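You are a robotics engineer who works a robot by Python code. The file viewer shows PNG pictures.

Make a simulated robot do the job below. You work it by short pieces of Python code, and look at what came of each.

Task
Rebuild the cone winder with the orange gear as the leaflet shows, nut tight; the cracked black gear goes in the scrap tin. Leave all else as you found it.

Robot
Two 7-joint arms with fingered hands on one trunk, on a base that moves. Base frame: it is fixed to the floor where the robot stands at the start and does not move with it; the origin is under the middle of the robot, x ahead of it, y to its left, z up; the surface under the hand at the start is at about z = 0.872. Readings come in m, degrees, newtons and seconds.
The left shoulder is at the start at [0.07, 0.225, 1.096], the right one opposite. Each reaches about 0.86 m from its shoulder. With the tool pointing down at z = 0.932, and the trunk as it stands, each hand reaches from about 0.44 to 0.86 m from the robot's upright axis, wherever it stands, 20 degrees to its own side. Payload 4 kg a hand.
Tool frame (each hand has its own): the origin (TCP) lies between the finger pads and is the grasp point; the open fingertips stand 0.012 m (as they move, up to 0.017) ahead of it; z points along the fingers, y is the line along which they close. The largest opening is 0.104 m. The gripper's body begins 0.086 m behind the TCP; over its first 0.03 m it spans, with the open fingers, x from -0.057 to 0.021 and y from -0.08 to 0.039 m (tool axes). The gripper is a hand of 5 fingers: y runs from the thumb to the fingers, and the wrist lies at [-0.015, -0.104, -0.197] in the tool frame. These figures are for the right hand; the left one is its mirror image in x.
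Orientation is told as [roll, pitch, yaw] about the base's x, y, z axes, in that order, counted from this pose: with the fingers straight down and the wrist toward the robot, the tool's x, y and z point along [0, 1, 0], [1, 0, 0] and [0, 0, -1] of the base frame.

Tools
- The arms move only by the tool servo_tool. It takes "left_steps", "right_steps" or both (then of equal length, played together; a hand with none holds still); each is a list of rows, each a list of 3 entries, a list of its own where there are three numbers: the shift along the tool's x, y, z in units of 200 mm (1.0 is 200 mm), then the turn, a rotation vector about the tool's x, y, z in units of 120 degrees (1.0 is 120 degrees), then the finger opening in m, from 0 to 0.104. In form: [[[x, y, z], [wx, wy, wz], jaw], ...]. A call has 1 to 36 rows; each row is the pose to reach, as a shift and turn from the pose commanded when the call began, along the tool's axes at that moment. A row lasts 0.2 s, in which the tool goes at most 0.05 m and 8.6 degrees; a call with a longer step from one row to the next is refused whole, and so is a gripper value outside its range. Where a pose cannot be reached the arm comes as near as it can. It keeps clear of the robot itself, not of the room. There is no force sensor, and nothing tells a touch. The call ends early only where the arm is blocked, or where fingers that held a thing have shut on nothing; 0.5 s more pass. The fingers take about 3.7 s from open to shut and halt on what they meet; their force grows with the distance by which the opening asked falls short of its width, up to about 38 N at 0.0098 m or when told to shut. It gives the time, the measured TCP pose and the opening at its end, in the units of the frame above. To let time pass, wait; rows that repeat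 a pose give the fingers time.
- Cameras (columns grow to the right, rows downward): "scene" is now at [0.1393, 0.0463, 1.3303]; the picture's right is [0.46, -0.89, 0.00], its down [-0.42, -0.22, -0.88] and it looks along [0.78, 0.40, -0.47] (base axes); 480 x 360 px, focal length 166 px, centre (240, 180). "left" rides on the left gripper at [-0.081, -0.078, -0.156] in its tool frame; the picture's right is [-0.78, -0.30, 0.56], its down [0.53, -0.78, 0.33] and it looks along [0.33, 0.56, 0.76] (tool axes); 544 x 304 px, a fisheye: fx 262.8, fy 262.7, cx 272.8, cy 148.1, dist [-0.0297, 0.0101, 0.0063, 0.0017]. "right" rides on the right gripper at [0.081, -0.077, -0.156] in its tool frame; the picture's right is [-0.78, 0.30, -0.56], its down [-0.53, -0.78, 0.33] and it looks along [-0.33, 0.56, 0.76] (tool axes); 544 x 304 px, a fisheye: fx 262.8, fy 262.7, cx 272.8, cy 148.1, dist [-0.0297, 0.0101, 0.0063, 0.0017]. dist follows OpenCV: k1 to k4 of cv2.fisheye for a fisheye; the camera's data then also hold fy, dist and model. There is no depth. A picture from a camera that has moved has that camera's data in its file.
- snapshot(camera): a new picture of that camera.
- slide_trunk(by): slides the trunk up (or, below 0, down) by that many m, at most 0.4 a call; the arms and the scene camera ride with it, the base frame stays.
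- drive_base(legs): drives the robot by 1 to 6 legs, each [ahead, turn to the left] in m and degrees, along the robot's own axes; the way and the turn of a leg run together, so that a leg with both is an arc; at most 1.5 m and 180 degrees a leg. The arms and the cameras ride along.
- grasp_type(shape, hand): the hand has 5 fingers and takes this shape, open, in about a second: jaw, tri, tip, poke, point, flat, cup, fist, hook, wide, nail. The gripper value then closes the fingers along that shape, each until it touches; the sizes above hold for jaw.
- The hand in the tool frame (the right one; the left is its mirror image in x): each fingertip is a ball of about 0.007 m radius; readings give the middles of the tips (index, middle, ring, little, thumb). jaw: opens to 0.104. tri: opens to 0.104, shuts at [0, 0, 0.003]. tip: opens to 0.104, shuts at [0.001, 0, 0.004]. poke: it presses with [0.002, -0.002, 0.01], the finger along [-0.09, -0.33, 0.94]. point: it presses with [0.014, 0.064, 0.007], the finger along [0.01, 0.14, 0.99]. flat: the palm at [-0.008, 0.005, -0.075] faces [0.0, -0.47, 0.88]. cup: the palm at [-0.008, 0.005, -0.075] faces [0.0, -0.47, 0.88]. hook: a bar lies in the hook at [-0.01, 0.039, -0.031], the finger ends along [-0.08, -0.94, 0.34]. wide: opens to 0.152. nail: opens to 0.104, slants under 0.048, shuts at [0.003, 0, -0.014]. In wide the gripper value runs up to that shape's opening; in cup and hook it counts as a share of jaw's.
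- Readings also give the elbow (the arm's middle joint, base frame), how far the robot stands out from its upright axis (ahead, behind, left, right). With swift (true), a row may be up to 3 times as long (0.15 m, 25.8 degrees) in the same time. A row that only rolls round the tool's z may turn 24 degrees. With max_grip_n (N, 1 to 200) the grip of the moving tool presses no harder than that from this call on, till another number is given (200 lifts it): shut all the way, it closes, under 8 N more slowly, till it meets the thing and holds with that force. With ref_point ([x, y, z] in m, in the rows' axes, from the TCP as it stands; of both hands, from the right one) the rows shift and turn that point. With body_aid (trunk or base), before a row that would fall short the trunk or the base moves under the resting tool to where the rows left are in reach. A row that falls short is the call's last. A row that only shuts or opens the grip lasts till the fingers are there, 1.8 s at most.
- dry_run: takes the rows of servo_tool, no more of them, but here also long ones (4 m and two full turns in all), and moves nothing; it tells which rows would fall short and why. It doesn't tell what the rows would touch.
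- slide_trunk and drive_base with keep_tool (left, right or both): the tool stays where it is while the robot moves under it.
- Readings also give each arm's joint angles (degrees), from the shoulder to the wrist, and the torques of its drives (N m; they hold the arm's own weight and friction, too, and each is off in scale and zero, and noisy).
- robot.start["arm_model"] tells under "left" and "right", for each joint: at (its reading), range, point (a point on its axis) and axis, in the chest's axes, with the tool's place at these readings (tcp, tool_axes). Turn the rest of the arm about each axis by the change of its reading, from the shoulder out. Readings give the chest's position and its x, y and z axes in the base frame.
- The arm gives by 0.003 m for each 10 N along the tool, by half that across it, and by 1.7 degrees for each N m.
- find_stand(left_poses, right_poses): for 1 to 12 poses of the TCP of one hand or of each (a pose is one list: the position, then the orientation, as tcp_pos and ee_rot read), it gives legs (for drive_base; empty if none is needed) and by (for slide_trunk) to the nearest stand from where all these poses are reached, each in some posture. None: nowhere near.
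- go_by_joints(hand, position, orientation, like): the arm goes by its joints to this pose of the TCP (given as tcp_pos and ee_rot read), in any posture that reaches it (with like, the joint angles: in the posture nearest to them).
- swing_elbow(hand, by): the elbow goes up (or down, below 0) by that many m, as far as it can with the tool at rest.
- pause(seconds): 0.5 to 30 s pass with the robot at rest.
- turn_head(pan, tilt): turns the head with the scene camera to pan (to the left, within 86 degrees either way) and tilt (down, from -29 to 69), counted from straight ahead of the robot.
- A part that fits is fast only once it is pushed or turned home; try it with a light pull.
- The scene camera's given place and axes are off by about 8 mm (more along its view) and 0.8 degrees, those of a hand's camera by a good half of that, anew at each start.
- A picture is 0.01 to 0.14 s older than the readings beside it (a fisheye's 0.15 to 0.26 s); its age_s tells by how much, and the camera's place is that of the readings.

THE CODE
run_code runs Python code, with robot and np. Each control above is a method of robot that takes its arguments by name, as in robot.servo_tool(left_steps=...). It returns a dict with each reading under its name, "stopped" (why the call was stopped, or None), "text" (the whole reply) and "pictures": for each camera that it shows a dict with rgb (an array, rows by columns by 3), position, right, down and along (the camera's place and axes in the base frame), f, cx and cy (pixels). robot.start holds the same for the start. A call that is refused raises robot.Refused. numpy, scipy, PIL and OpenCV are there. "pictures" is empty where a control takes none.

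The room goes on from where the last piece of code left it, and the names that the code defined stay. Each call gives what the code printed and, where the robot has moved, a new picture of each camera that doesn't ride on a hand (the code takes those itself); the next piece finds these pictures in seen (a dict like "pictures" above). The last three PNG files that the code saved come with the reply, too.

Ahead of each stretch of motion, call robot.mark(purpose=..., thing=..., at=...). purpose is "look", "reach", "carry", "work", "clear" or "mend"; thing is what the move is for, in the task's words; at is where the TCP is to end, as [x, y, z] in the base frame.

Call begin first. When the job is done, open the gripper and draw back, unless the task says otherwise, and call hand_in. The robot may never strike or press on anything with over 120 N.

Request:
begin()

```text
The code runs in /workdir/runs/start0.
clock: 0.0
left_tcp_pos: [0.3695, 0.4239, 1.0409]
left_ee_rot: [0.0, 0.0, 0.0]
left_width: 0.1036
left_shape: jaw
left_fingertips: [[-0.0059, 0.0586, 0.0033], [0.011, 0.0591, 0.0039], [0.0277, 0.0598, -0.0002], [0.0421, 0.0562, -0.0187], [-0.0004, -0.0598, 0.0022]]
left_joint angles: [0.6, 71.9, 45.6, 127.0, 82.9, -104.8, 24.1]
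left_joint torques: [6.06, 13.22, 4.78, -0.65, -0.23, 0.83, 0.01]
left_elbow: [0.0835, 0.5418, 1.0087]
right_tcp_pos: [0.5386, 0.038, 1.1007]
right_ee_rot: [0.0, 0.0, 0.0]
right_width: 0.1036
right_shape: jaw
right_fingertips: [[0.006, 0.0584, 0.003], [-0.0115, 0.0586, 0.0042], [-0.0281, 0.0585, 0.0], [-0.0426, 0.0573, -0.0198], [0.0001, -0.0595, 0.0014]]
right_joint angles: [103.7, 9.6, -70.5, 89.1, -113.9, 103.8, -107.4]
right_joint torques: [17.7, 0.44, 7.72, -1.02, -0.76, -0.17, -0.09]
right_elbow: [0.3871, -0.2616, 1.1793]
trunk travel left (down, up): [-0.591, 0.349]
robot x, y, heading: [0.0004, 0.0002, -0.0]
stands out: [0.615, 0.27, 0.615, 0.329]
chest position: [0.0008, 0.0004, 1.0964]
chest axes: [[1.0, 0.0, -0.0002], [0.0, 1.0, -0.0002], [0.0002, 0.0002, 1.0]]
head pan, tilt: [27.3, 28.3]
at 0 s; pictures: scene
```

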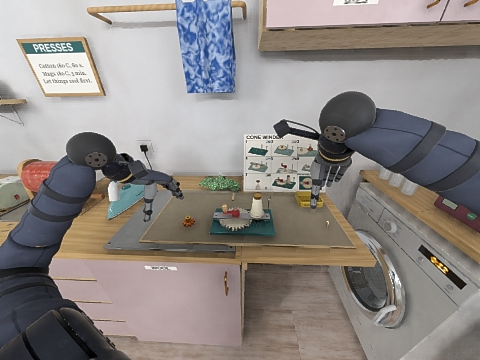

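```python
from PIL import Image
import json
print(robot.start.keys())
print(robot.start['text'])
print(json.dumps(robot.start['arm_model'],default=str))
def snap(cam,name=None,scale=2):
    r=robot.snapshot(camera=cam)
    p=r['pictures'][cam]
    im=Image.fromarray(p['rgb'])
    im=im.resize((im.width*scale,im.height*scale),Image.LANCZOS)
    im.save(name or cam+'.png')
    return p
ps=snap('scene',scale=3);pl=snap('left');pr=snap('right')
for p in (ps,pl,pr): print({k:v for k,v in p.items() if k!='rgb'})
```

```text
dict_keys(['stopped', 'text', 'clock', 'left_tcp_pos', 'left_ee_rot', 'left_width', 'left_shape', 'left_fingertips', 'left_joint angles', 'left_joint torques', 'left_elbow', 'right_tcp_pos', 'right_ee_rot', 'right_width', 'right_shape', 'right_fingertips', 'right_joint angles', 'right_joint torques', 'right_elbow', 'trunk travel left (down, up)', 'robot x, y, heading', 'stands out', 'chest position', 'chest axes', 'head pan, tilt', 'pictures', 'arm_model'])
clock: 0.0
left_tcp_pos: [0.3695, 0.4239, 1.0409]
left_ee_rot: [0.0, 0.0, 0.0]
left_width: 0.1036
left_shape: jaw
left_fingertips: [[-0.0059, 0.0586, 0.0033], [0.011, 0.0591, 0.0039], [0.0277, 0.0598, -0.0002], [0.0421, 0.0562, -0.0187], [-0.0004, -0.0598, 0.0022]]
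left_joint angles: [0.6, 71.9, 45.6, 127.0, 82.9, -104.8, 24.1]
left_joint torques: [6.06, 13.22, 4.78, -0.65, -0.23, 0.83, 0.01]
left_elbow: [0.0835, 0.5418, 1.0087]
right_tcp_pos: [0.5386, 0.038, 1.1007]
right_ee_rot: [0.0, 0.0, 0.0]
right_width: 0.1036
right_shape: jaw
right_fingertips: [[0.006, 0.0584, 0.003], [-0.0115, 0.0586, 0.0042], [-0.0281, 0.0585, 0.0], [-0.0426, 0.0573, -0.0198], [0.0001, -0.0595, 0.0014]]
right_joint angles: [103.7, 9.6, -70.5, 89.1, -113.9, 103.8, -107.4]
right_joint torques: [17.7, 0.44, 7.72, -1.02, -0.76, -0.17, -0.09]
right_elbow: [0.3871, -0.2616, 1.1793]
trunk travel left (down, up): [-0.591, 0.349]
robot x, y, heading: [0.0004, 0.0002, -0.0]
stands out: [0.615, 0.27, 0.615, 0.329]
chest position: [0.0008, 0.0004, 1.0964]
chest axes: [[1.0, 0.0, -0.0002], [0.0, 1.0, -0.0002], [0.0002, 0.0002, 1.0]]
head pan, tilt: [27.3, 28.3]
{"left": {"at": [0.6, 71.94, 45.62, 127.0, 82.88, -104.81, 24.12], "range": [[-66.0, 170.0], [-23.0, 147.0], [-147.0, 147.0], [2.0, 144.0], [-164.0, 164.0], [-115.0, 115.0], [-172.0, 172.0]], "point": [[0.0698, 0.1548, 0.0001], [0.0698, 0.2248, 0.0001], [0.0702, 0.3189, -0.0306], [0.0848, 0.543, -0.0884], [0.1478, 0.5216, -0.0121], [0.2639, 0.4383, 0.1428], [0.297, 0.4383, 0.0989]], "axis": [[0.0, -1.0, -0.0002], [0.9999, 0.0, 0.0106], [-0.0033, -0.9508, 0.3099], [0.7218, -0.2167, -0.6573], [-0.5508, 0.3953, -0.7351], [-0.3264, -0.9126, -0.2462], [-0.6019, -0.0001, 0.7985]], "slides": [false, false, false, false, false, false, false], "tcp": [0.3684, 0.4233, -0.0544], "tool_axes": [[0.0001, 1.0, 0.0002], [1.0, -0.0001, 0.0002], [0.0002, 0.0002, -1.0]]}, "right": {"at": [103.73, 9.6, -70.46, 89.08, -113.88, 103.82, -107.43], "range": [[-66.0, 170.0], [-23.0, 147.0], [-147.0, 147.0], [2.0, 144.0], [-164.0, 164.0],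 [-115.0, 115.0], [-172.0, 172.0]], "point": [[0.0698, -0.1552, 0.0], [0.0698, -0.2252, 0.0], [0.1647, -0.2417, 0.0232], [0.3874, -0.2617, 0.0846], [0.4153, -0.1734, 0.1254], [0.4339, 0.0219, 0.2026], [0.467, 0.0219, 0.1587]], "axis": [[0.0, -1.0, -0.0002], [0.2376, 0.0002, -0.9714], [0.9578, -0.1668, 0.2342], [-0.278, -0.33, 0.9021], [0.0885, 0.9264, 0.3661], [-0.762, 0.2997, -0.574], [0.6017, 0.0003, -0.7987]], "slides": [false, false, false, false, false, false, false], "tcp": [0.5384, 0.0369, 0.0054], "tool_axes": [[-0.0001, 1.0, 0.0004], [1.0, 0.0001, -0.0001], [-0.0001, 0.0004, -1.0]]}}
{'position': array([0.1393, 0.0463, 1.3303]), 'right': array([ 4.585e-01, -8.887e-01,  1.000e-04]), 'down': array([-0.4209, -0.2173, -0.8807]), 'along': array([ 0.7827,  0.4038, -0.4737]), 'f': 165.6, 'cx': 240.0, 'cy': 180.0, 'age_s': 0.053}
{'position': array([0.2901, 0.3435, 1.1983]), 'right': array([-0.2955, -0.7772, -0.5556]), 'down': array([-0.7768,  0.534 , -0.3337]), 'along': array([ 0.556 ,  0.333 , -0.7616]), 'f': 262.8, 'cx': 272.8, 'cy': 148.1, 'fy': 262.7, 'dist': array([-0.0297,  0.0101,  0.0063,  0.0017]), 'model': 'fisheye', 'age_s': 0.253}
{'position': array([0.4608, 0.1177, 1.257 ]), 'right': array([ 0.2961, -0.7767,  0.556 ]), 'down': array([-0.7768, -0.5345, -0.3329]), 'along': array([ 0.5557, -0.3333, -0.7616]), 'f': 262.8, 'cx': 272.8, 'cy': 148.1, 'fy': 262.7, 'dist': array([-0.0297,  0.0101,  0.0063,  0.0017]), 'model': 'fisheye', 'age_s': 0.207}
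at 0 s; pictures: scene.png, left.png, right.png
```

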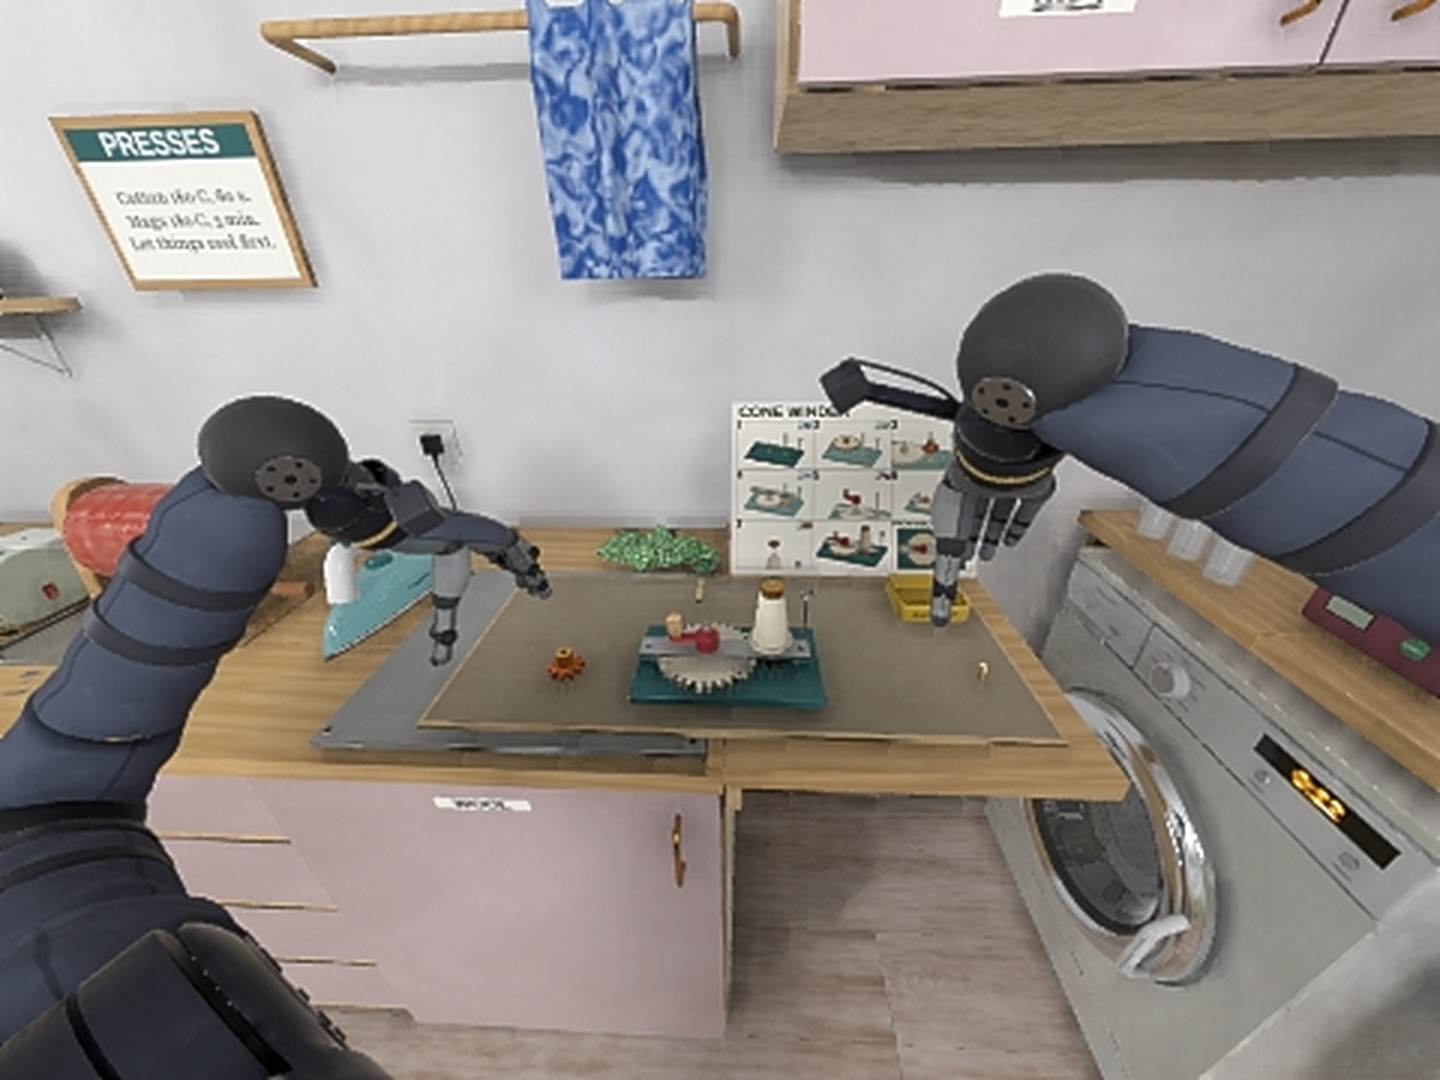

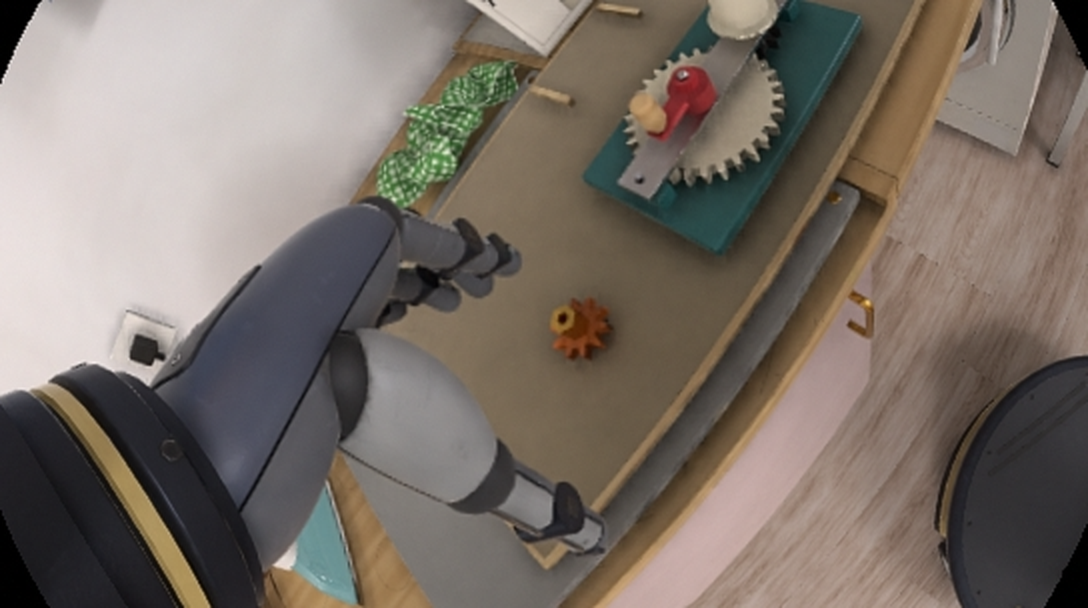

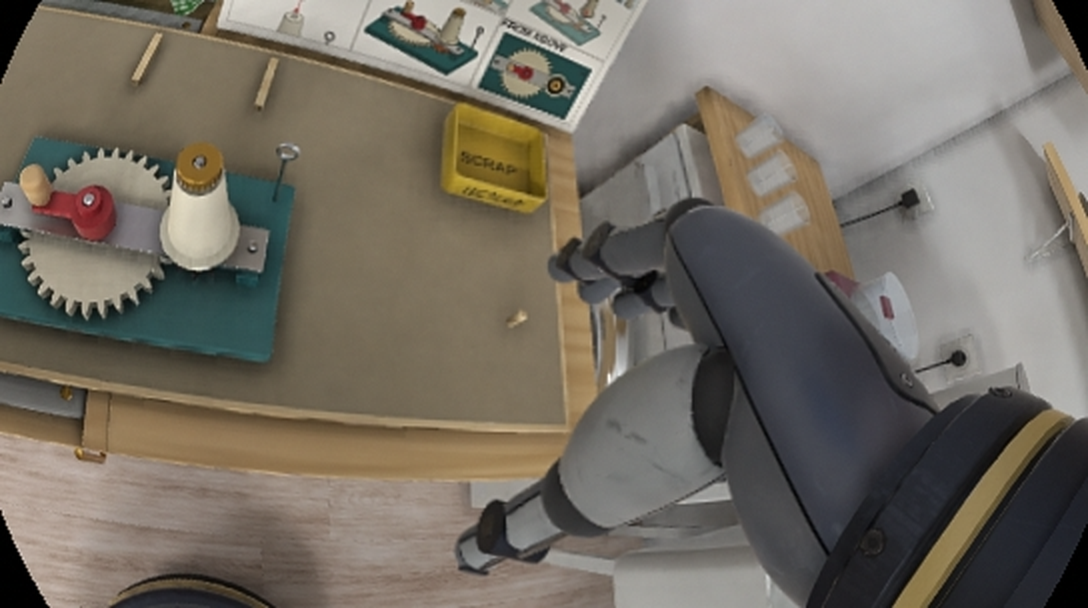

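```python
import cv2
from scipy.spatial.transform import Rotation as Rot
def crop(p,box,scale,name):
    im=Image.fromarray(p['rgb']).crop(box)
    im=im.resize((int(im.width*scale),int(im.height*scale)),Image.BICUBIC); im.save(name)
def ray(p,u,v):
    if p.get('model')=='fisheye':
        K=np.array([[p['f'],0,p['cx']],[0,p['fy'],p['cy']],[0,0,1.]])
        xd=(u-p['cx'])/p['f'];yd=(v-p['cy'])/p['fy']
        td=np.hypot(xd,yd);k=p['dist'];t=td
        for i in range(30):
            t=td/(1+k[0]*t**2+k[1]*t**4+k[2]*t**6+k[3]*t**8)
        c=np.array([np.sin(t)*xd/max(td,1e-9),np.sin(t)*yd/max(td,1e-9),np.cos(t)])
    else:
        c=np.array([(u-p['cx'])/p['f'],(v-p['cy'])/p['f'],1.]);c/=np.linalg.norm(c)
    return c[0]*np.array(p['right'])+c[1]*np.array(p['down'])+c[2]*np.array(p['along'])
def onz(p,u,v,z):
    d=ray(p,u,v);o=np.array(p['position']);return o+d*(z-o[2])/d[2]
def proj(p,X):
    d=np.array(X,float)-np.array(p['position'])
    c=np.array([d@p['right'],d@p['down'],d@p['along']])
    if p.get('model')=='fisheye':
        r=np.hypot(c[0],c[1]);t=np.arctan2(r,c[2]);k=p['dist']
        td=t*(1+k[0]*t**2+k[1]*t**4+k[2]*t**6+k[3]*t**8)
        return np.array([p['cx']+p['f']*td*c[0]/max(r,1e-12),p['cy']+p['fy']*td*c[1]/max(r,1e-12)])
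    return np.array([p['cx']+p['f']*c[0]/c[2],p['cy']+p['f']*c[1]/c[2]])
def tri(obs):
    A=np.zeros((3,3));b=np.zeros(3)
    for p,u,v in obs:
        d=ray(p,u,v);d/=np.linalg.norm(d);M=np.eye(3)-np.outer(d,d);A+=M;b+=M@np.array(p['position'])
    X=np.linalg.solve(A,b)
    return X,[np.round(proj(p,X)-[u,v],1) for p,u,v in obs]
np.set_printoptions(precision=4,suppress=True)
crop(ps,(235,125,335,200),12,'a.png')
crop(pr,(0,40,170,200),7,'b.png')
crop(pl,(260,0,440,200),6,'c.png')
```

```text
at 0 s; pictures: a.png, b.png, c.png
```

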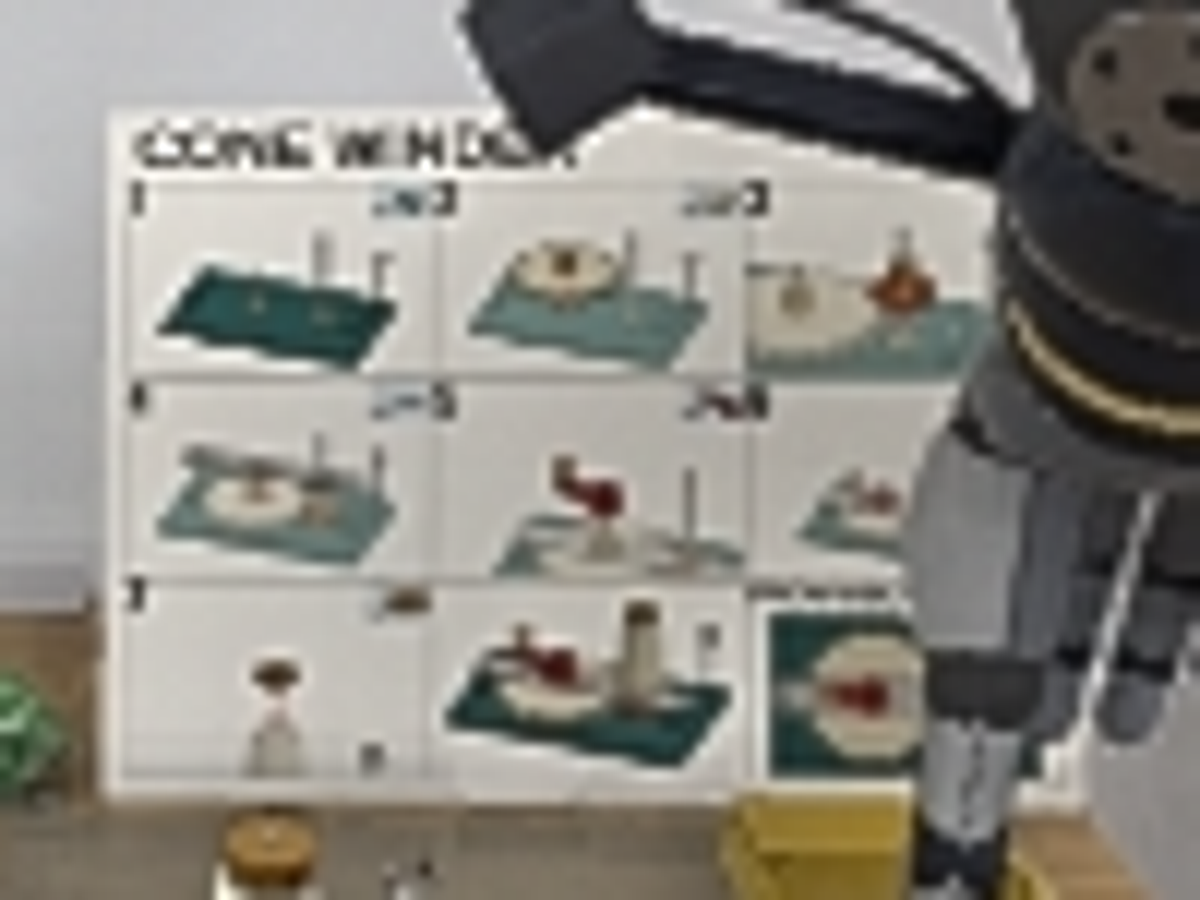

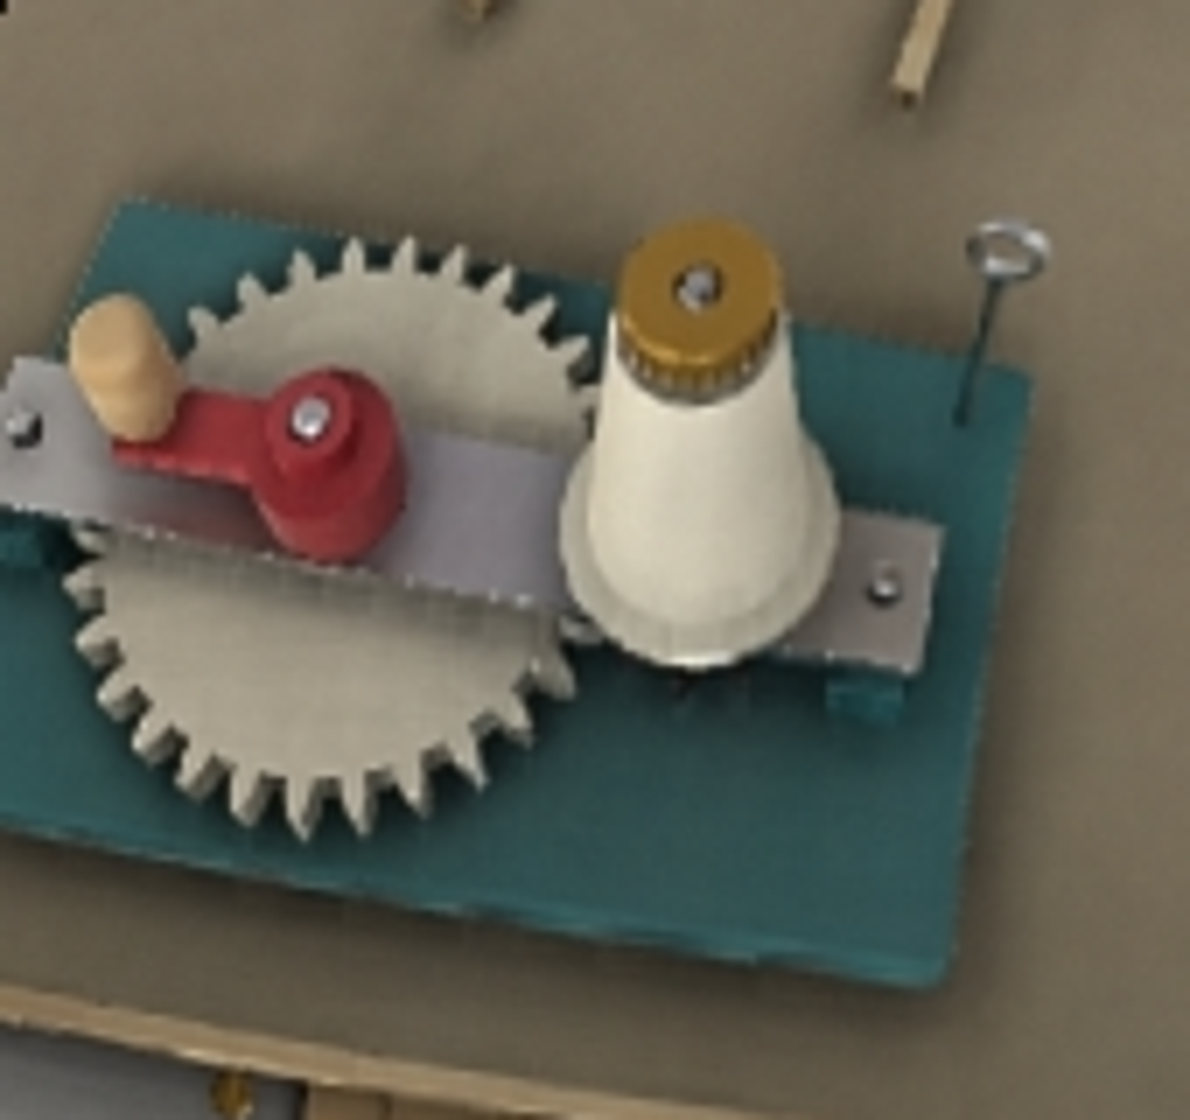

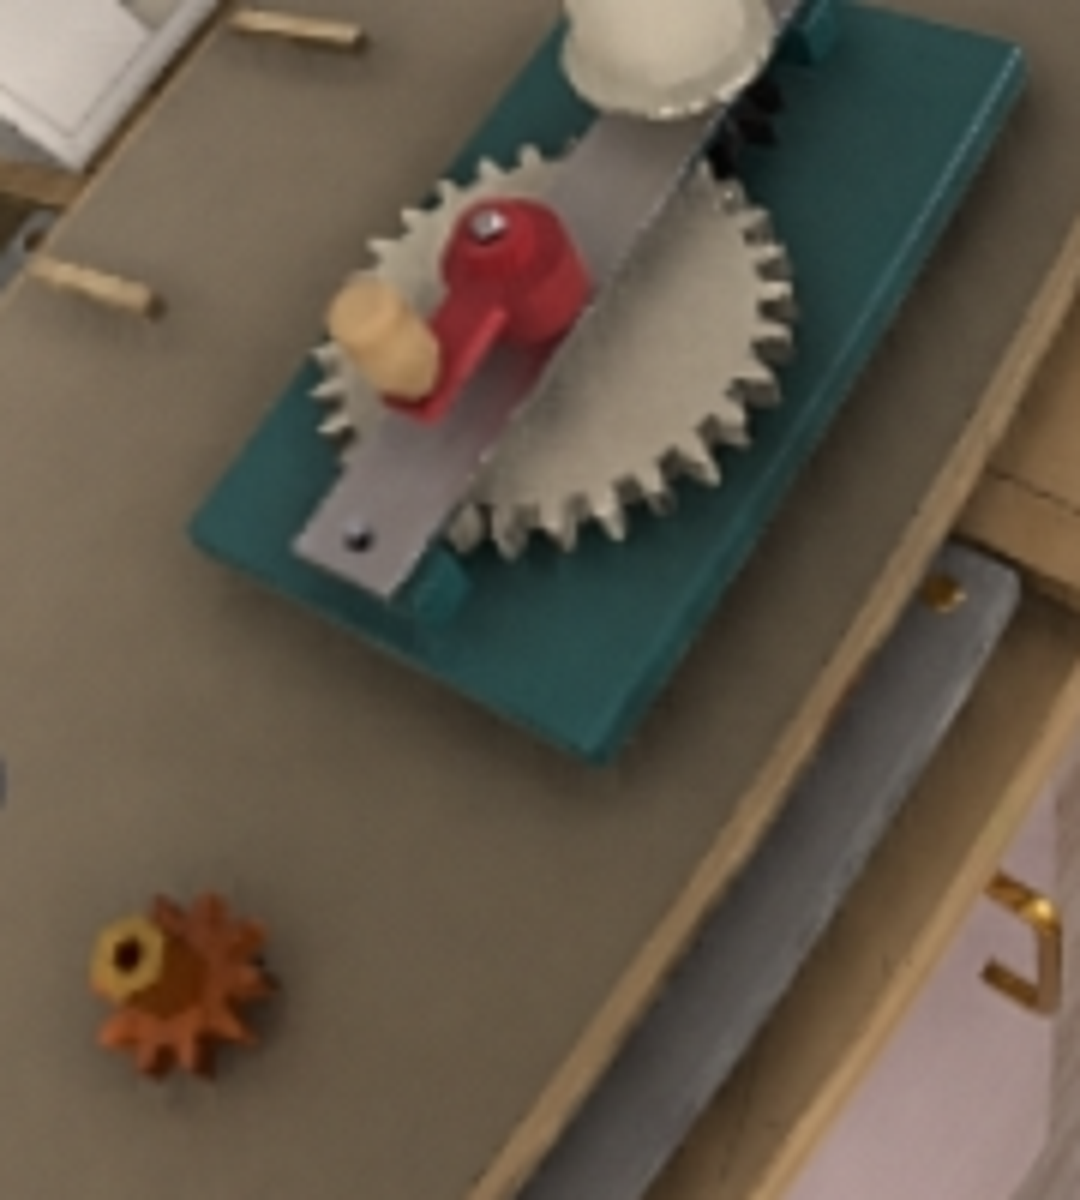

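```python
crop(ps,(170,180,350,255),7,'a.png')
crop(pr,(100,0,330,180),5,'b.png')
def R_(x,y): return (pr,x/7-.5,40+y/7-.5)
def L_(x,y): return (pl,260+x/6-.5,y/6-.5)
print('crank pin',tri([R_(310,418),L_(487,222)]))
print('left bridge pin',tri([R_(22,425),L_(357,537)]))
print('knob top',tri([R_(110,335),L_(362,305)]))
print('base FR corner',tri([R_(945,968),L_(1018,45)]))
print('base BL corner',tri([R_(125,200),L_(190,530)]))
```

```text
crank pin (array([0.5534, 0.296 , 0.9515]), [array([-0.5, -4.6]), array([4.2, 1.2])])
left bridge pin (array([0.5219, 0.3637, 0.9252]), [array([-0.6, -4. ]), array([3.8, 1.2])])
knob top (array([0.5367, 0.3316, 0.968 ]), [array([-0.6, -4.6]), array([4.3, 1.3])])
base FR corner (array([0.554 , 0.1393, 0.9023]), [array([-0.7, -4.2]), array([3.5, 0.8])])
base BL corner (array([0.5774, 0.4022, 0.9029]), [array([-0.4, -3.2]), array([3. , 0.9])])
at 0 s; pictures: a.png, b.png
```

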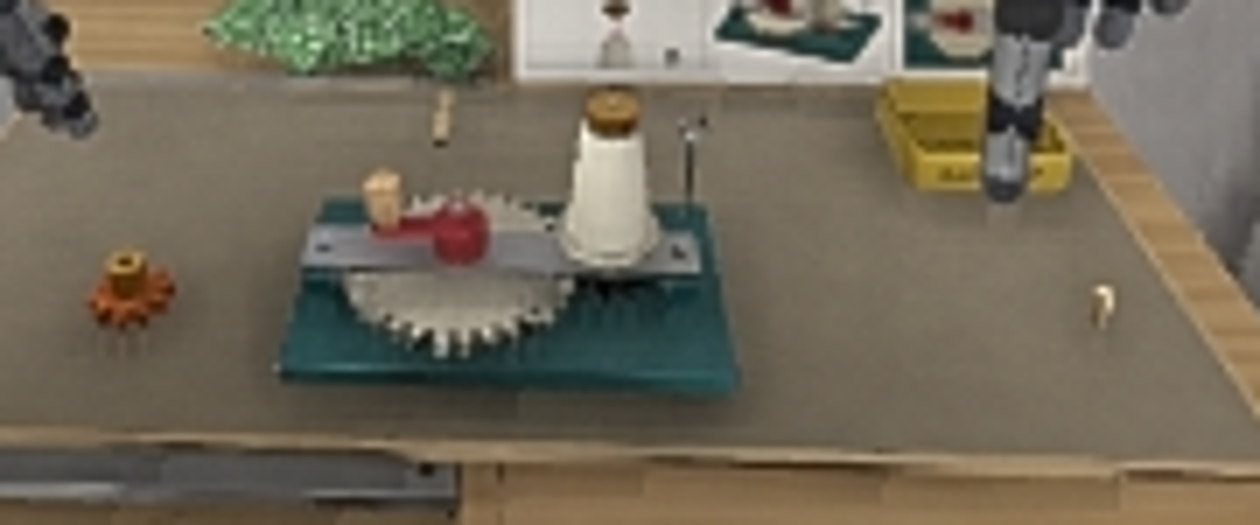

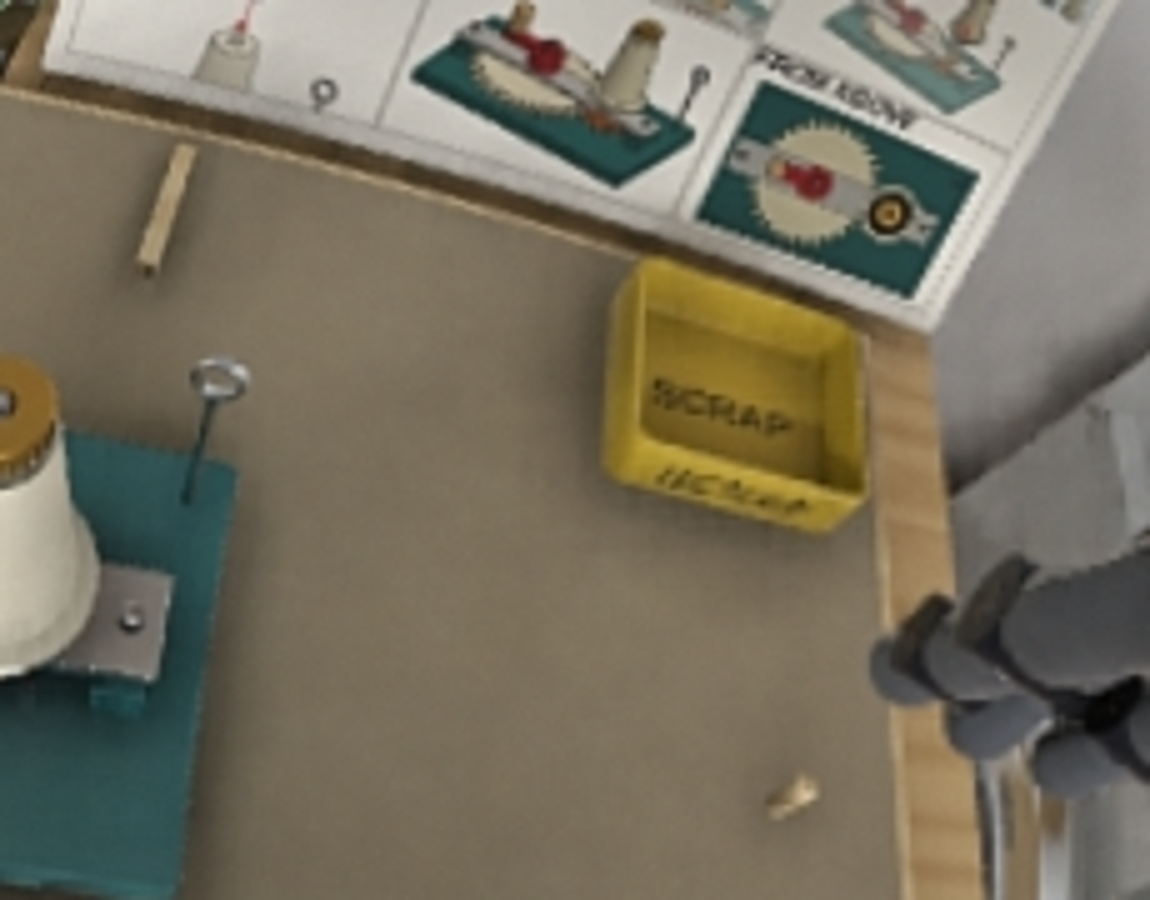

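```python
def S_(x,y): return (ps,170+x/7-.5,180+y/7-.5)
def R2(x,y): return (pr,100+x/5-.5,y/5-.5)
print('crank pin',tri([R_(310,418),L_(487,222),S_(458,207)]))
print('left bridge pin',tri([R_(22,425),L_(357,537),S_(323,244)]))
print('right bridge pin',tri([R_(884,583),S_(678,250)]))
print('nut pin',tri([R_(698,285),S_(613,100)]))
print('orange top',tri([L_(127,957),S_(126,262)]))
print('peg top',tri([R2(805,790),S_(1104,292)]),onz(*R2(778,808),.872),onz(*S_(1098,325),.872))
print('ring',tri([R_(1008,250),S_(692,127)]))
print('stick1',onz(pr,67,41,.876),onz(pr,79,17,.876),onz(*L_(155,302),.876),onz(*L_(35,268),.876))
print('stick2',onz(*R2(147,268),.876),onz(*R2(186,148),.876),onz(*L_(360,37),.876),onz(*L_(235,20),.876))
print('tin',tri([R2(640,432),S_(915,152)]),tri([R2(865,492),S_(1072,152)]),tri([R2(645,258),S_(885,82)]))
print('leaflet BL',tri([R2(45,68),S_(515,80)]),'BR',tri([R2(932,332),S_(1088,88)]))
for n,(u,v) in dict(FL=(418,724),FR=(1068,743),BR=(968,578),BL=(530,573)).items(): print(n,onz(ps,u/3-.5,v/3-.5,.872))
```

```text
crank pin (array([0.5571, 0.2922, 0.9494]), [array([ 3.5, -4.4]), array([ 5.6, -0.7]), array([-2.3, -0.1])])
left bridge pin (array([0.5256, 0.3595, 0.9231]), [array([ 3.3, -3.6]), array([ 5.8, -1.4]), array([-2.6, -0.3])])
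right bridge pin (array([0.5958, 0.1789, 0.9365]), [array([2.4, 1.3]), array([-1. , -0.3])])
nut pin (array([0.5753, 0.2103, 1.031 ]), [array([2. , 1.6]), array([-0.7, -0.4])])
orange top (array([0.5045, 0.4788, 0.8747]), [array([-0.7, -2.1]), array([-0.6,  0.7])])
peg top (array([ 0.6801, -0.0199,  0.9198]), [array([2.6, 0.2]), array([-1.3,  0.3])]) [ 0.6955 -0.0274  0.872 ] [ 0.7171 -0.0302  0.872 ]
ring (array([0.6422, 0.1906, 0.9809]), [array([2.2, 1.4]), array([-0.9, -0.3])])
stick1 [0.678  0.3857 0.876 ] [0.7346 0.4136 0.876 ] [0.7054 0.3842 0.876 ] [0.765 0.414 0.876]
stick2 [0.7316 0.2743 0.876 ] [0.7879 0.302  0.876 ] [0.7605 0.2696 0.876 ] [0.8194 0.2974 0.876 ]
tin (array([0.7613, 0.0864, 0.9213]), [array([2.1, 0.5]), array([-0.9,  0.1])]) (array([0.8065, 0.0026, 0.9187]), [array([2.3, 0.1]), array([-1. ,  0.4])]) (array([0.8378, 0.12  , 0.9185]), [array([2.7, 0.8]), array([-1.3,  0.1])])
leaflet BL (array([0.759, 0.353, 0.901]), [array([1.3, 1.9]), array([-0.7, -0.6])]) BR (array([ 0.9661, -0.0076,  0.8768]), [array([ 1.6, -0. ]), array([-0.8,  0.4])])
FL [0.3393 0.5446 0.872 ]
FR [ 0.6533 -0.1215  0.872 ]
BR [0.973  0.0011 0.872 ]
BL [0.6406 0.6803 0.872 ]
at 0 s; pictures: none, as the robot has not moved
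```

```python
from scipy.optimize import least_squares
AM=robot.start['arm_model']
R0=np.array([[0,1,0],[1,0,0],[0,0,-1.]]).T
def Rm(rpy): return Rot.from_euler('xyz',rpy,degrees=True).as_matrix()@R0
def rpy_of(R): return Rot.from_matrix(R@R0.T).as_euler('xyz',degrees=True)
def fk(h,q):
    m=AM[h];R=np.eye(3);t=np.zeros(3);pts=[]
    for i in range(7):
        a=np.array(m['axis'][i]);a=a/np.linalg.norm(a);p=np.array(m['point'][i])
        pts.append(R@p+t)
        Ri=Rot.from_rotvec(a*np.radians(q[i]-m['at'][i])).as_matrix()
        t=R@(p-Ri@p)+t;R=R@Ri
    return R@np.array(m['tcp'])+t,R@np.array(m['tool_axes']).T,np.array(pts)
def ik(h,P,R,q0,head=0,chest=(0,0,1.0964),w=1e-5):
    Rc=Rot.from_euler('z',head,degrees=True).as_matrix()
    Pc=Rc.T@(np.array(P)-chest);Rt=Rc.T@R
    rg=np.array(AM[h]['range'])
    def f(q):
        p,r,_=fk(h,q)
        return np.r_[(p-Pc),0.2*Rot.from_matrix(r@Rt.T).as_rotvec(),w*(q-q0)]
    s=least_squares(f,np.clip(q0,rg[:,0]+3.01,rg[:,1]-3.01),bounds=(rg[:,0]+3,rg[:,1]-3),x_scale=50,max_nfev=60)
    return s.x,np.linalg.norm(s.fun[:6])
import time
for head,cz in ((0,1.0964),(25,1.0964),(25,1.25)):
  print(head,cz)
  for sg in (1,-1):
    q=np.array(AM['right']['at'])
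    for yaw in range(25,25+sg*200,sg*20):
        q,e=ik('right',[0.58,0.21,1.025],Rm([0,0,yaw]),q,head,(0,0,cz))
        print('  ',yaw,np.round(q),round(e,4),np.round(fk('right',q)[2][3],2))
        if e>0.003: break
```

```text
0 1.0964
   25 [  98.  -14.  -75.   58. -117.   79. -133.] 0.0 [ 0.38 -0.13  0.05]
   45 [  95.  -11.  -71.   57. -110.   73. -157.] 0.0 [ 0.39 -0.14  0.03]
   65 [ 102.   -6.  -85.   62.  -90.   59. -169.] 0.0265 [ 0.39 -0.17  0.07]
   25 [  98.  -14.  -75.   58. -117.   79. -133.] 0.0 [ 0.38 -0.13  0.05]
   5 [ 100.  -19.  -78.   52. -122.   87. -115.] 0.0 [ 0.37 -0.1   0.06]
   -15 [ 107.  -20.  -90.   53. -111.   89.  -94.] 0.0186 [ 0.36 -0.09  0.09]
25 1.0964
   25 [  95.   23.  -74.   89. -120.   91. -118.] 0.0 [ 0.38 -0.34  0.03]
   45 [  93.   27.  -72.   89. -112.   81. -139.] 0.0 [ 0.37 -0.36  0.02]
   65 [  92.   29.  -71.   85. -100.   75. -164.] 0.0 [ 0.37 -0.37  0.02]
   85 [ 103.   32.  -87.   90.  -90.   61. -169.] 0.0459 [ 0.35 -0.38  0.06]
   25 [  95.   23.  -74.   89. -120.   91. -118.] 0.0 [ 0.38 -0.34  0.03]
   5 [  96.   17.  -76.   85. -123.  102. -100.] 0.0 [ 0.39 -0.31  0.04]
   -15 [  98.   11.  -79.   78. -123.  112.  -84.] 0.0 [ 0.39 -0.27  0.05]
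   -35 [ 107.    5.  -94.   67. -107.  112.  -66.] 0.0 [ 0.39 -0.23  0.1 ]
   -55 [ 113.   -4. -110.   52.  -88.  112.  -54.] 0.0 [ 0.37 -0.19  0.12]
   -75 [ 116.  -17. -142.   32.  -54.  112.  -51.] 0.0 [ 0.36 -0.12  0.13]
   -95 [ 118.  -15. -144.   35.  -44.  112.  -32.] 0.0242 [ 0.36 -0.13  0.13]
25 1.25
   25 [  82.   25.  -84.   94. -132.   79. -110.] 0.0 [ 0.37 -0.35 -0.04]
   45 [  81.   30.  -83.   93. -124.   67. -132.] 0.0 [ 0.36 -0.37 -0.04]
   65 [  89.   32.  -94.   89. -104.   51. -157.] 0.0 [ 0.36 -0.38 -0.  ]
   85 [ 105.   30. -117.   92.  -90.   32. -169.] 0.0339 [ 0.36 -0.37  0.07]
   25 [  82.   25.  -84.   94. -132.   79. -110.] 0.0 [ 0.37 -0.35 -0.04]
   5 [  82.   19.  -84.   90. -135.   92.  -92.] 0.0 [ 0.38 -0.32 -0.04]
   -15 [  81.   13.  -83.   82. -135.  104.  -77.] 0.0 [ 0.39 -0.28 -0.05]
   -35 [  83.    7.  -84.   71. -131.  112.  -63.] 0.0 [ 0.4  -0.24 -0.04]
   -55 [  90.   -0.  -96.   58. -113.  112.  -46.] 0.0 [ 0.4  -0.21 -0.  ]
   -75 [  94.   -8. -108.   41.  -95.  112.  -36.] 0.0 [ 0.39 -0.16  0.01]
   -95 [  94.  -20. -143.   16.  -56.  112.  -33.] 0.0027 [ 0.38 -0.1   0.01]
   -115 [  96.  -17. -144.   19.  -44.  112.  -14.] 0.0182 [ 0.38 -0.12  0.01]
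at 0 s; pictures: none, as the robot has not moved
```

```python
def sweep(h,P,q0,head,cz,y0=25,step=15,verbose=False,base=(0,0)):
    out=[]
    for sg in (-1,1):
        q=np.array(q0,float);last=None
        for yaw in range(y0,y0+sg*220,sg*step):
            q,e=ik(h,P,Rm([0,0,yaw]),q,head,(base[0],base[1],cz))
            if verbose: print('  ',yaw-head,np.round(q),round(e,4),np.round(fk(h,q)[2][3],2))
            if e>0.002: break
            last=yaw-head
        out.append(last)
    return out
for cz in (1.0964,1.2,1.3):
    print(cz,'R flipped',sweep('right',[0.58,0.21,1.025],AM['right']['at'],25,cz),'R normal',sweep('right',[0.58,0.21,1.025],[90,25,-70,89,60,-95,65],25,cz),
      'L',sweep('left',[0.58,0.21,1.025],AM['left']['at'],25,cz),'L bridge',sweep('left',[0.55,0.3,0.925],AM['left']['at'],25,cz))
sweep('right',[0.58,0.21,1.025],[90,25,-70,89,60,-95,65],25,1.2,verbose=True)
sweep('left',[0.55,0.3,0.925],AM['left']['at'],25,1.2,verbose=True)
```

```text
1.0964 R flipped [-90, 45] R normal [-90, 120] L [-105, 60] L bridge [-120, 105]
1.2 R flipped [-105, 45] R normal [-105, 135] L [-120, 60] L bridge [-120, 60]
1.3 R flipped [-105, 45] R normal [-105, 135] L [-105, 60] L bridge [-105, 90]
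   0 [ 83.  24. -76.  94.  50. -86.  66.] 0.0 [ 0.38 -0.34 -0.03]
   -15 [ 83.  20. -77.  91.  47. -95.  79.] 0.0 [ 0.38 -0.32 -0.03]
   -30 [  83.   16.  -77.   86.   45. -104.   91.] 0.0 [ 0.39 -0.29 -0.03]
   -45 [  84.   11.  -77.   80.   45. -112.  102.] 0.0 [ 0.4  -0.27 -0.03]
   -60 [  92.    7.  -88.   72.   59. -112.  118.] 0.0 [ 0.4  -0.24  0.01]
   -75 [  97.    2.  -98.   62.   72. -112.  130.] 0.0 [ 0.4  -0.21  0.04]
   -90 [ 100.   -4. -107.   50.   86. -112.  138.] 0.0 [ 0.39 -0.18  0.05]
   -105 [ 102.  -12. -122.   35.  104. -112.  144.] 0.0 [ 0.38 -0.14  0.06]
   -120 [ 103.  -18. -144.   25.  130. -112.  149.] 0.0065 [ 0.38 -0.11  0.05]
   0 [ 83.  24. -76.  94.  50. -86.  66.] 0.0 [ 0.38 -0.34 -0.03]
   15 [ 82.  28. -75.  94.  55. -77.  50.] 0.0 [ 0.37 -0.36 -0.04]
   30 [ 81.  30. -73.  92.  64. -70.  31.] 0.0 [ 0.36 -0.37 -0.04]
   45 [ 79.  30. -70.  88.  74. -67.  10.] 0.0 [ 0.36 -0.37 -0.05]
   60 [ 78.  29. -67.  82.  84. -69. -11.] 0.0 [ 0.36 -0.37 -0.05]
   75 [ 78.  26. -64.  74.  92. -74. -32.] 0.0 [ 0.37 -0.35 -0.06]
   90 [ 79.  21. -63.  64.  98. -82. -51.] 0.0 [ 0.38 -0.33 -0.05]
   105 [ 80.  16. -62.  53. 102. -91. -68.] 0.0 [ 0.39 -0.3  -0.04]
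   120 [  84.    9.  -63.   39.  103. -101.  -86.] 0.0 [ 0.4  -0.26 -0.03]
   135 [  88.   -2.  -66.   18.  101. -111. -109.] 0.0 [ 0.4 -0.2 -0. ]
   150 [  95.   -8. -132.   10.  161. -112. -130.] 0.0105 [ 0.39 -0.16  0.02]
   0 [ 45.   4. -37.  88.   8. -92.  37.] 0.0 [ 0.32  0.24 -0.22]
   -15 [ 45.   8. -36.  88.  19. -86.  23.] 0.0 [ 0.32  0.26 -0.22]
   -30 [ 46.  10. -35.  87.  30. -82.   8.] 0.0 [ 0.32  0.27 -0.21]
   -45 [ 48.  11. -34.  82.  42. -81.  -9.] 0.0 [ 0.32  0.28 -0.2 ]
   -60 [ 51.  11. -33.  76.  52. -82. -26.] 0.0 [ 0.33  0.28 -0.19]
   -75 [ 54.  10. -32.  68.  60. -85. -44.] 0.0 [ 0.35  0.27 -0.18]
   -90 [ 59.   7. -33.  57.  66. -90. -61.] 0.0 [ 0.36  0.25 -0.15]
   -105 [ 65.   4. -34.  44.  70. -96. -78.] 0.0 [ 0.38  0.23 -0.13]
   -120 [  73.   -2.  -36.   25.   70. -101.  -99.] 0.0 [ 0.39  0.2  -0.08]
   -135 [  81.   -8.  -47.    7.   77. -103. -119.] 0.01 [ 0.39  0.16 -0.04]
   0 [ 45.   4. -37.  88.   8. -92.  37.] 0.0 [ 0.32  0.24 -0.22]
   15 [ 46.   0. -38.  85.  -1. -98.  49.] 0.0 [ 0.32  0.21 -0.22]
   30 [  47.   -4.  -38.   80.   -9. -104.   61.] 0.0 [ 0.32  0.19 -0.21]
   45 [  49.   -8.  -37.   73.  -15. -110.   72.] 0.0 [ 0.33  0.17 -0.2 ]
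   60 [  49.  -17.  -26.   64.  -30. -112.   78.] 0.0 [ 0.32  0.12 -0.19]
   75 [  54.  -20.  -23.   52.  -31. -112.   92.] 0.0174 [ 0.33  0.1  -0.16]
at 0 s; pictures: none, as the robot has not moved
```

```python
st=robot.start
for cz in (1.0964,1.2,1.25):
  for h in ('left','right'):
    q=np.array(AM[h]['at'])
    for head in (0,8,16,25):
        q,e=ik(h,st[h+'_tcp_pos'],Rm([0,0,0]),q,head,(0,0,cz))
    print(cz,h,np.round(q),round(e,4),fk(h,q)[2][3])
```

```text
1.0964 left [-34. 124.  47. 113. 103. -51.  25.] 0.0 [0.1922 0.4903 0.1545]
1.0964 right [ 108.   43.  -74.  111. -106.  112.  -95.] 0.0 [ 0.3102 -0.4354  0.0858]
1.2 left [ 43.  41. -18. 118.  56. -99.  15.] 0.0 [ 0.2551  0.4371 -0.1728]
1.2 right [  92.   46.  -73.  120. -118.  109.  -90.] 0.0 [ 0.3136 -0.4481  0.0147]
1.25 left [ 33.  38. -15. 119.  50. -95.  11.] 0.0 [ 0.2298  0.4253 -0.2085]
1.25 right [  87.   47.  -78.  123. -123.  104.  -87.] 0.0 [ 0.309  -0.4535 -0.0066]
at 0 s; pictures: none, as the robot has not moved
```

```python
LOG=[]   # all pictures with the readings
def keep(p,cam,r,tag):
    p=dict(p);p['cam']=cam;p['tag']=tag
    for k in ('left_tcp_pos','left_ee_rot','right_tcp_pos','right_ee_rot','left_fingertips','right_fingertips','robot x, y, heading','clock'): p[k]=r.get(k)
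    LOG.append(p);p['id']=len(LOG)-1;return p
ps=keep(ps,'scene',st,'start');pl=keep(pl,'left',st,'start');pr=keep(pr,'right',st,'start')
CUR=dict(st)
def upd(r):
    for k,v in r.items():
        if k!='pictures': CUR[k]=v
    return r
def snap(cam,name=None,scale=2,tag=''):
    r=robot.snapshot(camera=cam);upd(r)
    p=keep(r['pictures'][cam],cam,CUR,tag)
    if scale:
        im=Image.fromarray(p['rgb']);im=im.resize((im.width*scale,im.height*scale),Image.LANCZOS);im.save(name or cam+'.png')
    return p
robot.mark(purpose='reach',thing='cone winder',at=[0.5386,0.038,1.1007])
r=upd(robot.slide_trunk(by=0.11,keep_tool='both'));print(r['text'])
if not r['stopped']:
    r=upd(robot.drive_base(legs=[[0,25]],keep_tool='both'));print(r['text'])
pl1=snap('left');pr1=snap('right');ps1=snap('scene',scale=0)
print(robot.snapshot(camera='left')['text'])
```

```text
clock: 2.2
left_tcp_pos: [0.3687, 0.4241, 1.04]
left_ee_rot: [0.0, 0.0, 0.0]
left_width: 0.1036
left_shape: jaw
left_fingertips: [[-0.0059, 0.0586, 0.0033], [0.011, 0.0591, 0.0039], [0.0277, 0.0598, -0.0002], [0.0421, 0.0562, -0.0187], [-0.0004, -0.0598, 0.0022]]
left_joint angles: [-10.6, 53.9, 44.6, 133.3, 66.9, -99.7, 14.9]
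left_joint torques: [5.46, 12.33, 4.88, 1.55, -0.06, 0.77, 0.03]
left_elbow: [0.0513, 0.5003, 1.0226]
right_tcp_pos: [0.5386, 0.0384, 1.1002]
right_ee_rot: [0.0, 0.0, 0.0]
right_width: 0.1036
right_shape: jaw
right_fingertips: [[0.006, 0.0584, 0.003], [-0.0115, 0.0586, 0.0042], [-0.0281, 0.0585, 0.0], [-0.0426, 0.0573, -0.0198], [0.0001, -0.0595, 0.0014]]
right_joint angles: [93.5, 12.6, -77.4, 98.2, -121.9, 98.0, -100.4]
right_joint torques: [18.57, -0.7, 8.25, -0.18, -0.6, 0.01, -0.15]
right_elbow: [0.3948, -0.2768, 1.2276]
trunk travel left (down, up): [-0.701, 0.239]
robot x, y, heading: [0.0004, 0.0002, -0.0]
stands out: [0.614, 0.27, 0.573, 0.338]
chest position: [0.0003, 0.0002, 1.203]
chest axes: [[1.0, 0.0, -0.0002], [0.0, 1.0, -0.0003], [0.0002, 0.0003, 1.0]]
head pan, tilt: [27.3, 28.3]
clock: 6.7
left_tcp_pos: [0.3719, 0.42, 1.0412]
left_ee_rot: [-0.1, -0.2, -0.4]
left_width: 0.1036
left_shape: jaw
left_fingertips: [[-0.0059, 0.0586, 0.0033], [0.011, 0.0591, 0.0039], [0.0277, 0.0598, -0.0002], [0.0421, 0.0562, -0.0187], [-0.0004, -0.0598, 0.0022]]
left_joint angles: [44.9, 47.5, -24.8, 118.7, 60.1, -92.1, 19.0]
left_joint torques: [13.81, 5.5, 5.71, 1.9, -0.2, 0.85, 0.0]
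left_elbow: [0.0287, 0.5228, 1.0581]
right_tcp_pos: [0.5403, 0.0326, 1.1011]
right_ee_rot: [0.0, 0.0, -0.5]
right_width: 0.1036
right_shape: jaw
right_fingertips: [[0.006, 0.0584, 0.003], [-0.0115, 0.0586, 0.0042], [-0.0281, 0.0585, 0.0], [-0.0426, 0.0573, -0.0198], [0.0001, -0.0595, 0.0014]]
right_joint angles: [91.9, 46.2, -74.1, 121.0, -118.1, 107.9, -89.6]
right_joint torques: [14.59, -0.5, 7.66, -0.12, -0.74, 0.09, -0.09]
right_elbow: [0.4706, -0.2791, 1.222]
trunk travel left (down, up): [-0.701, 0.239]
robot x, y, heading: [0.0008, 0.0028, 24.7]
stands out: [0.593, 0.27, 0.543, 0.521]
chest position: [0.0011, 0.0003, 1.2064]
chest axes: [[0.9094, 0.4159, -0.0003], [-0.4159, 0.9094, 0.0], [0.0003, 0.0001, 1.0]]
head pan, tilt: [27.3, 28.3]
taken
at 7 s; pictures: scene, left.png, right.png
```

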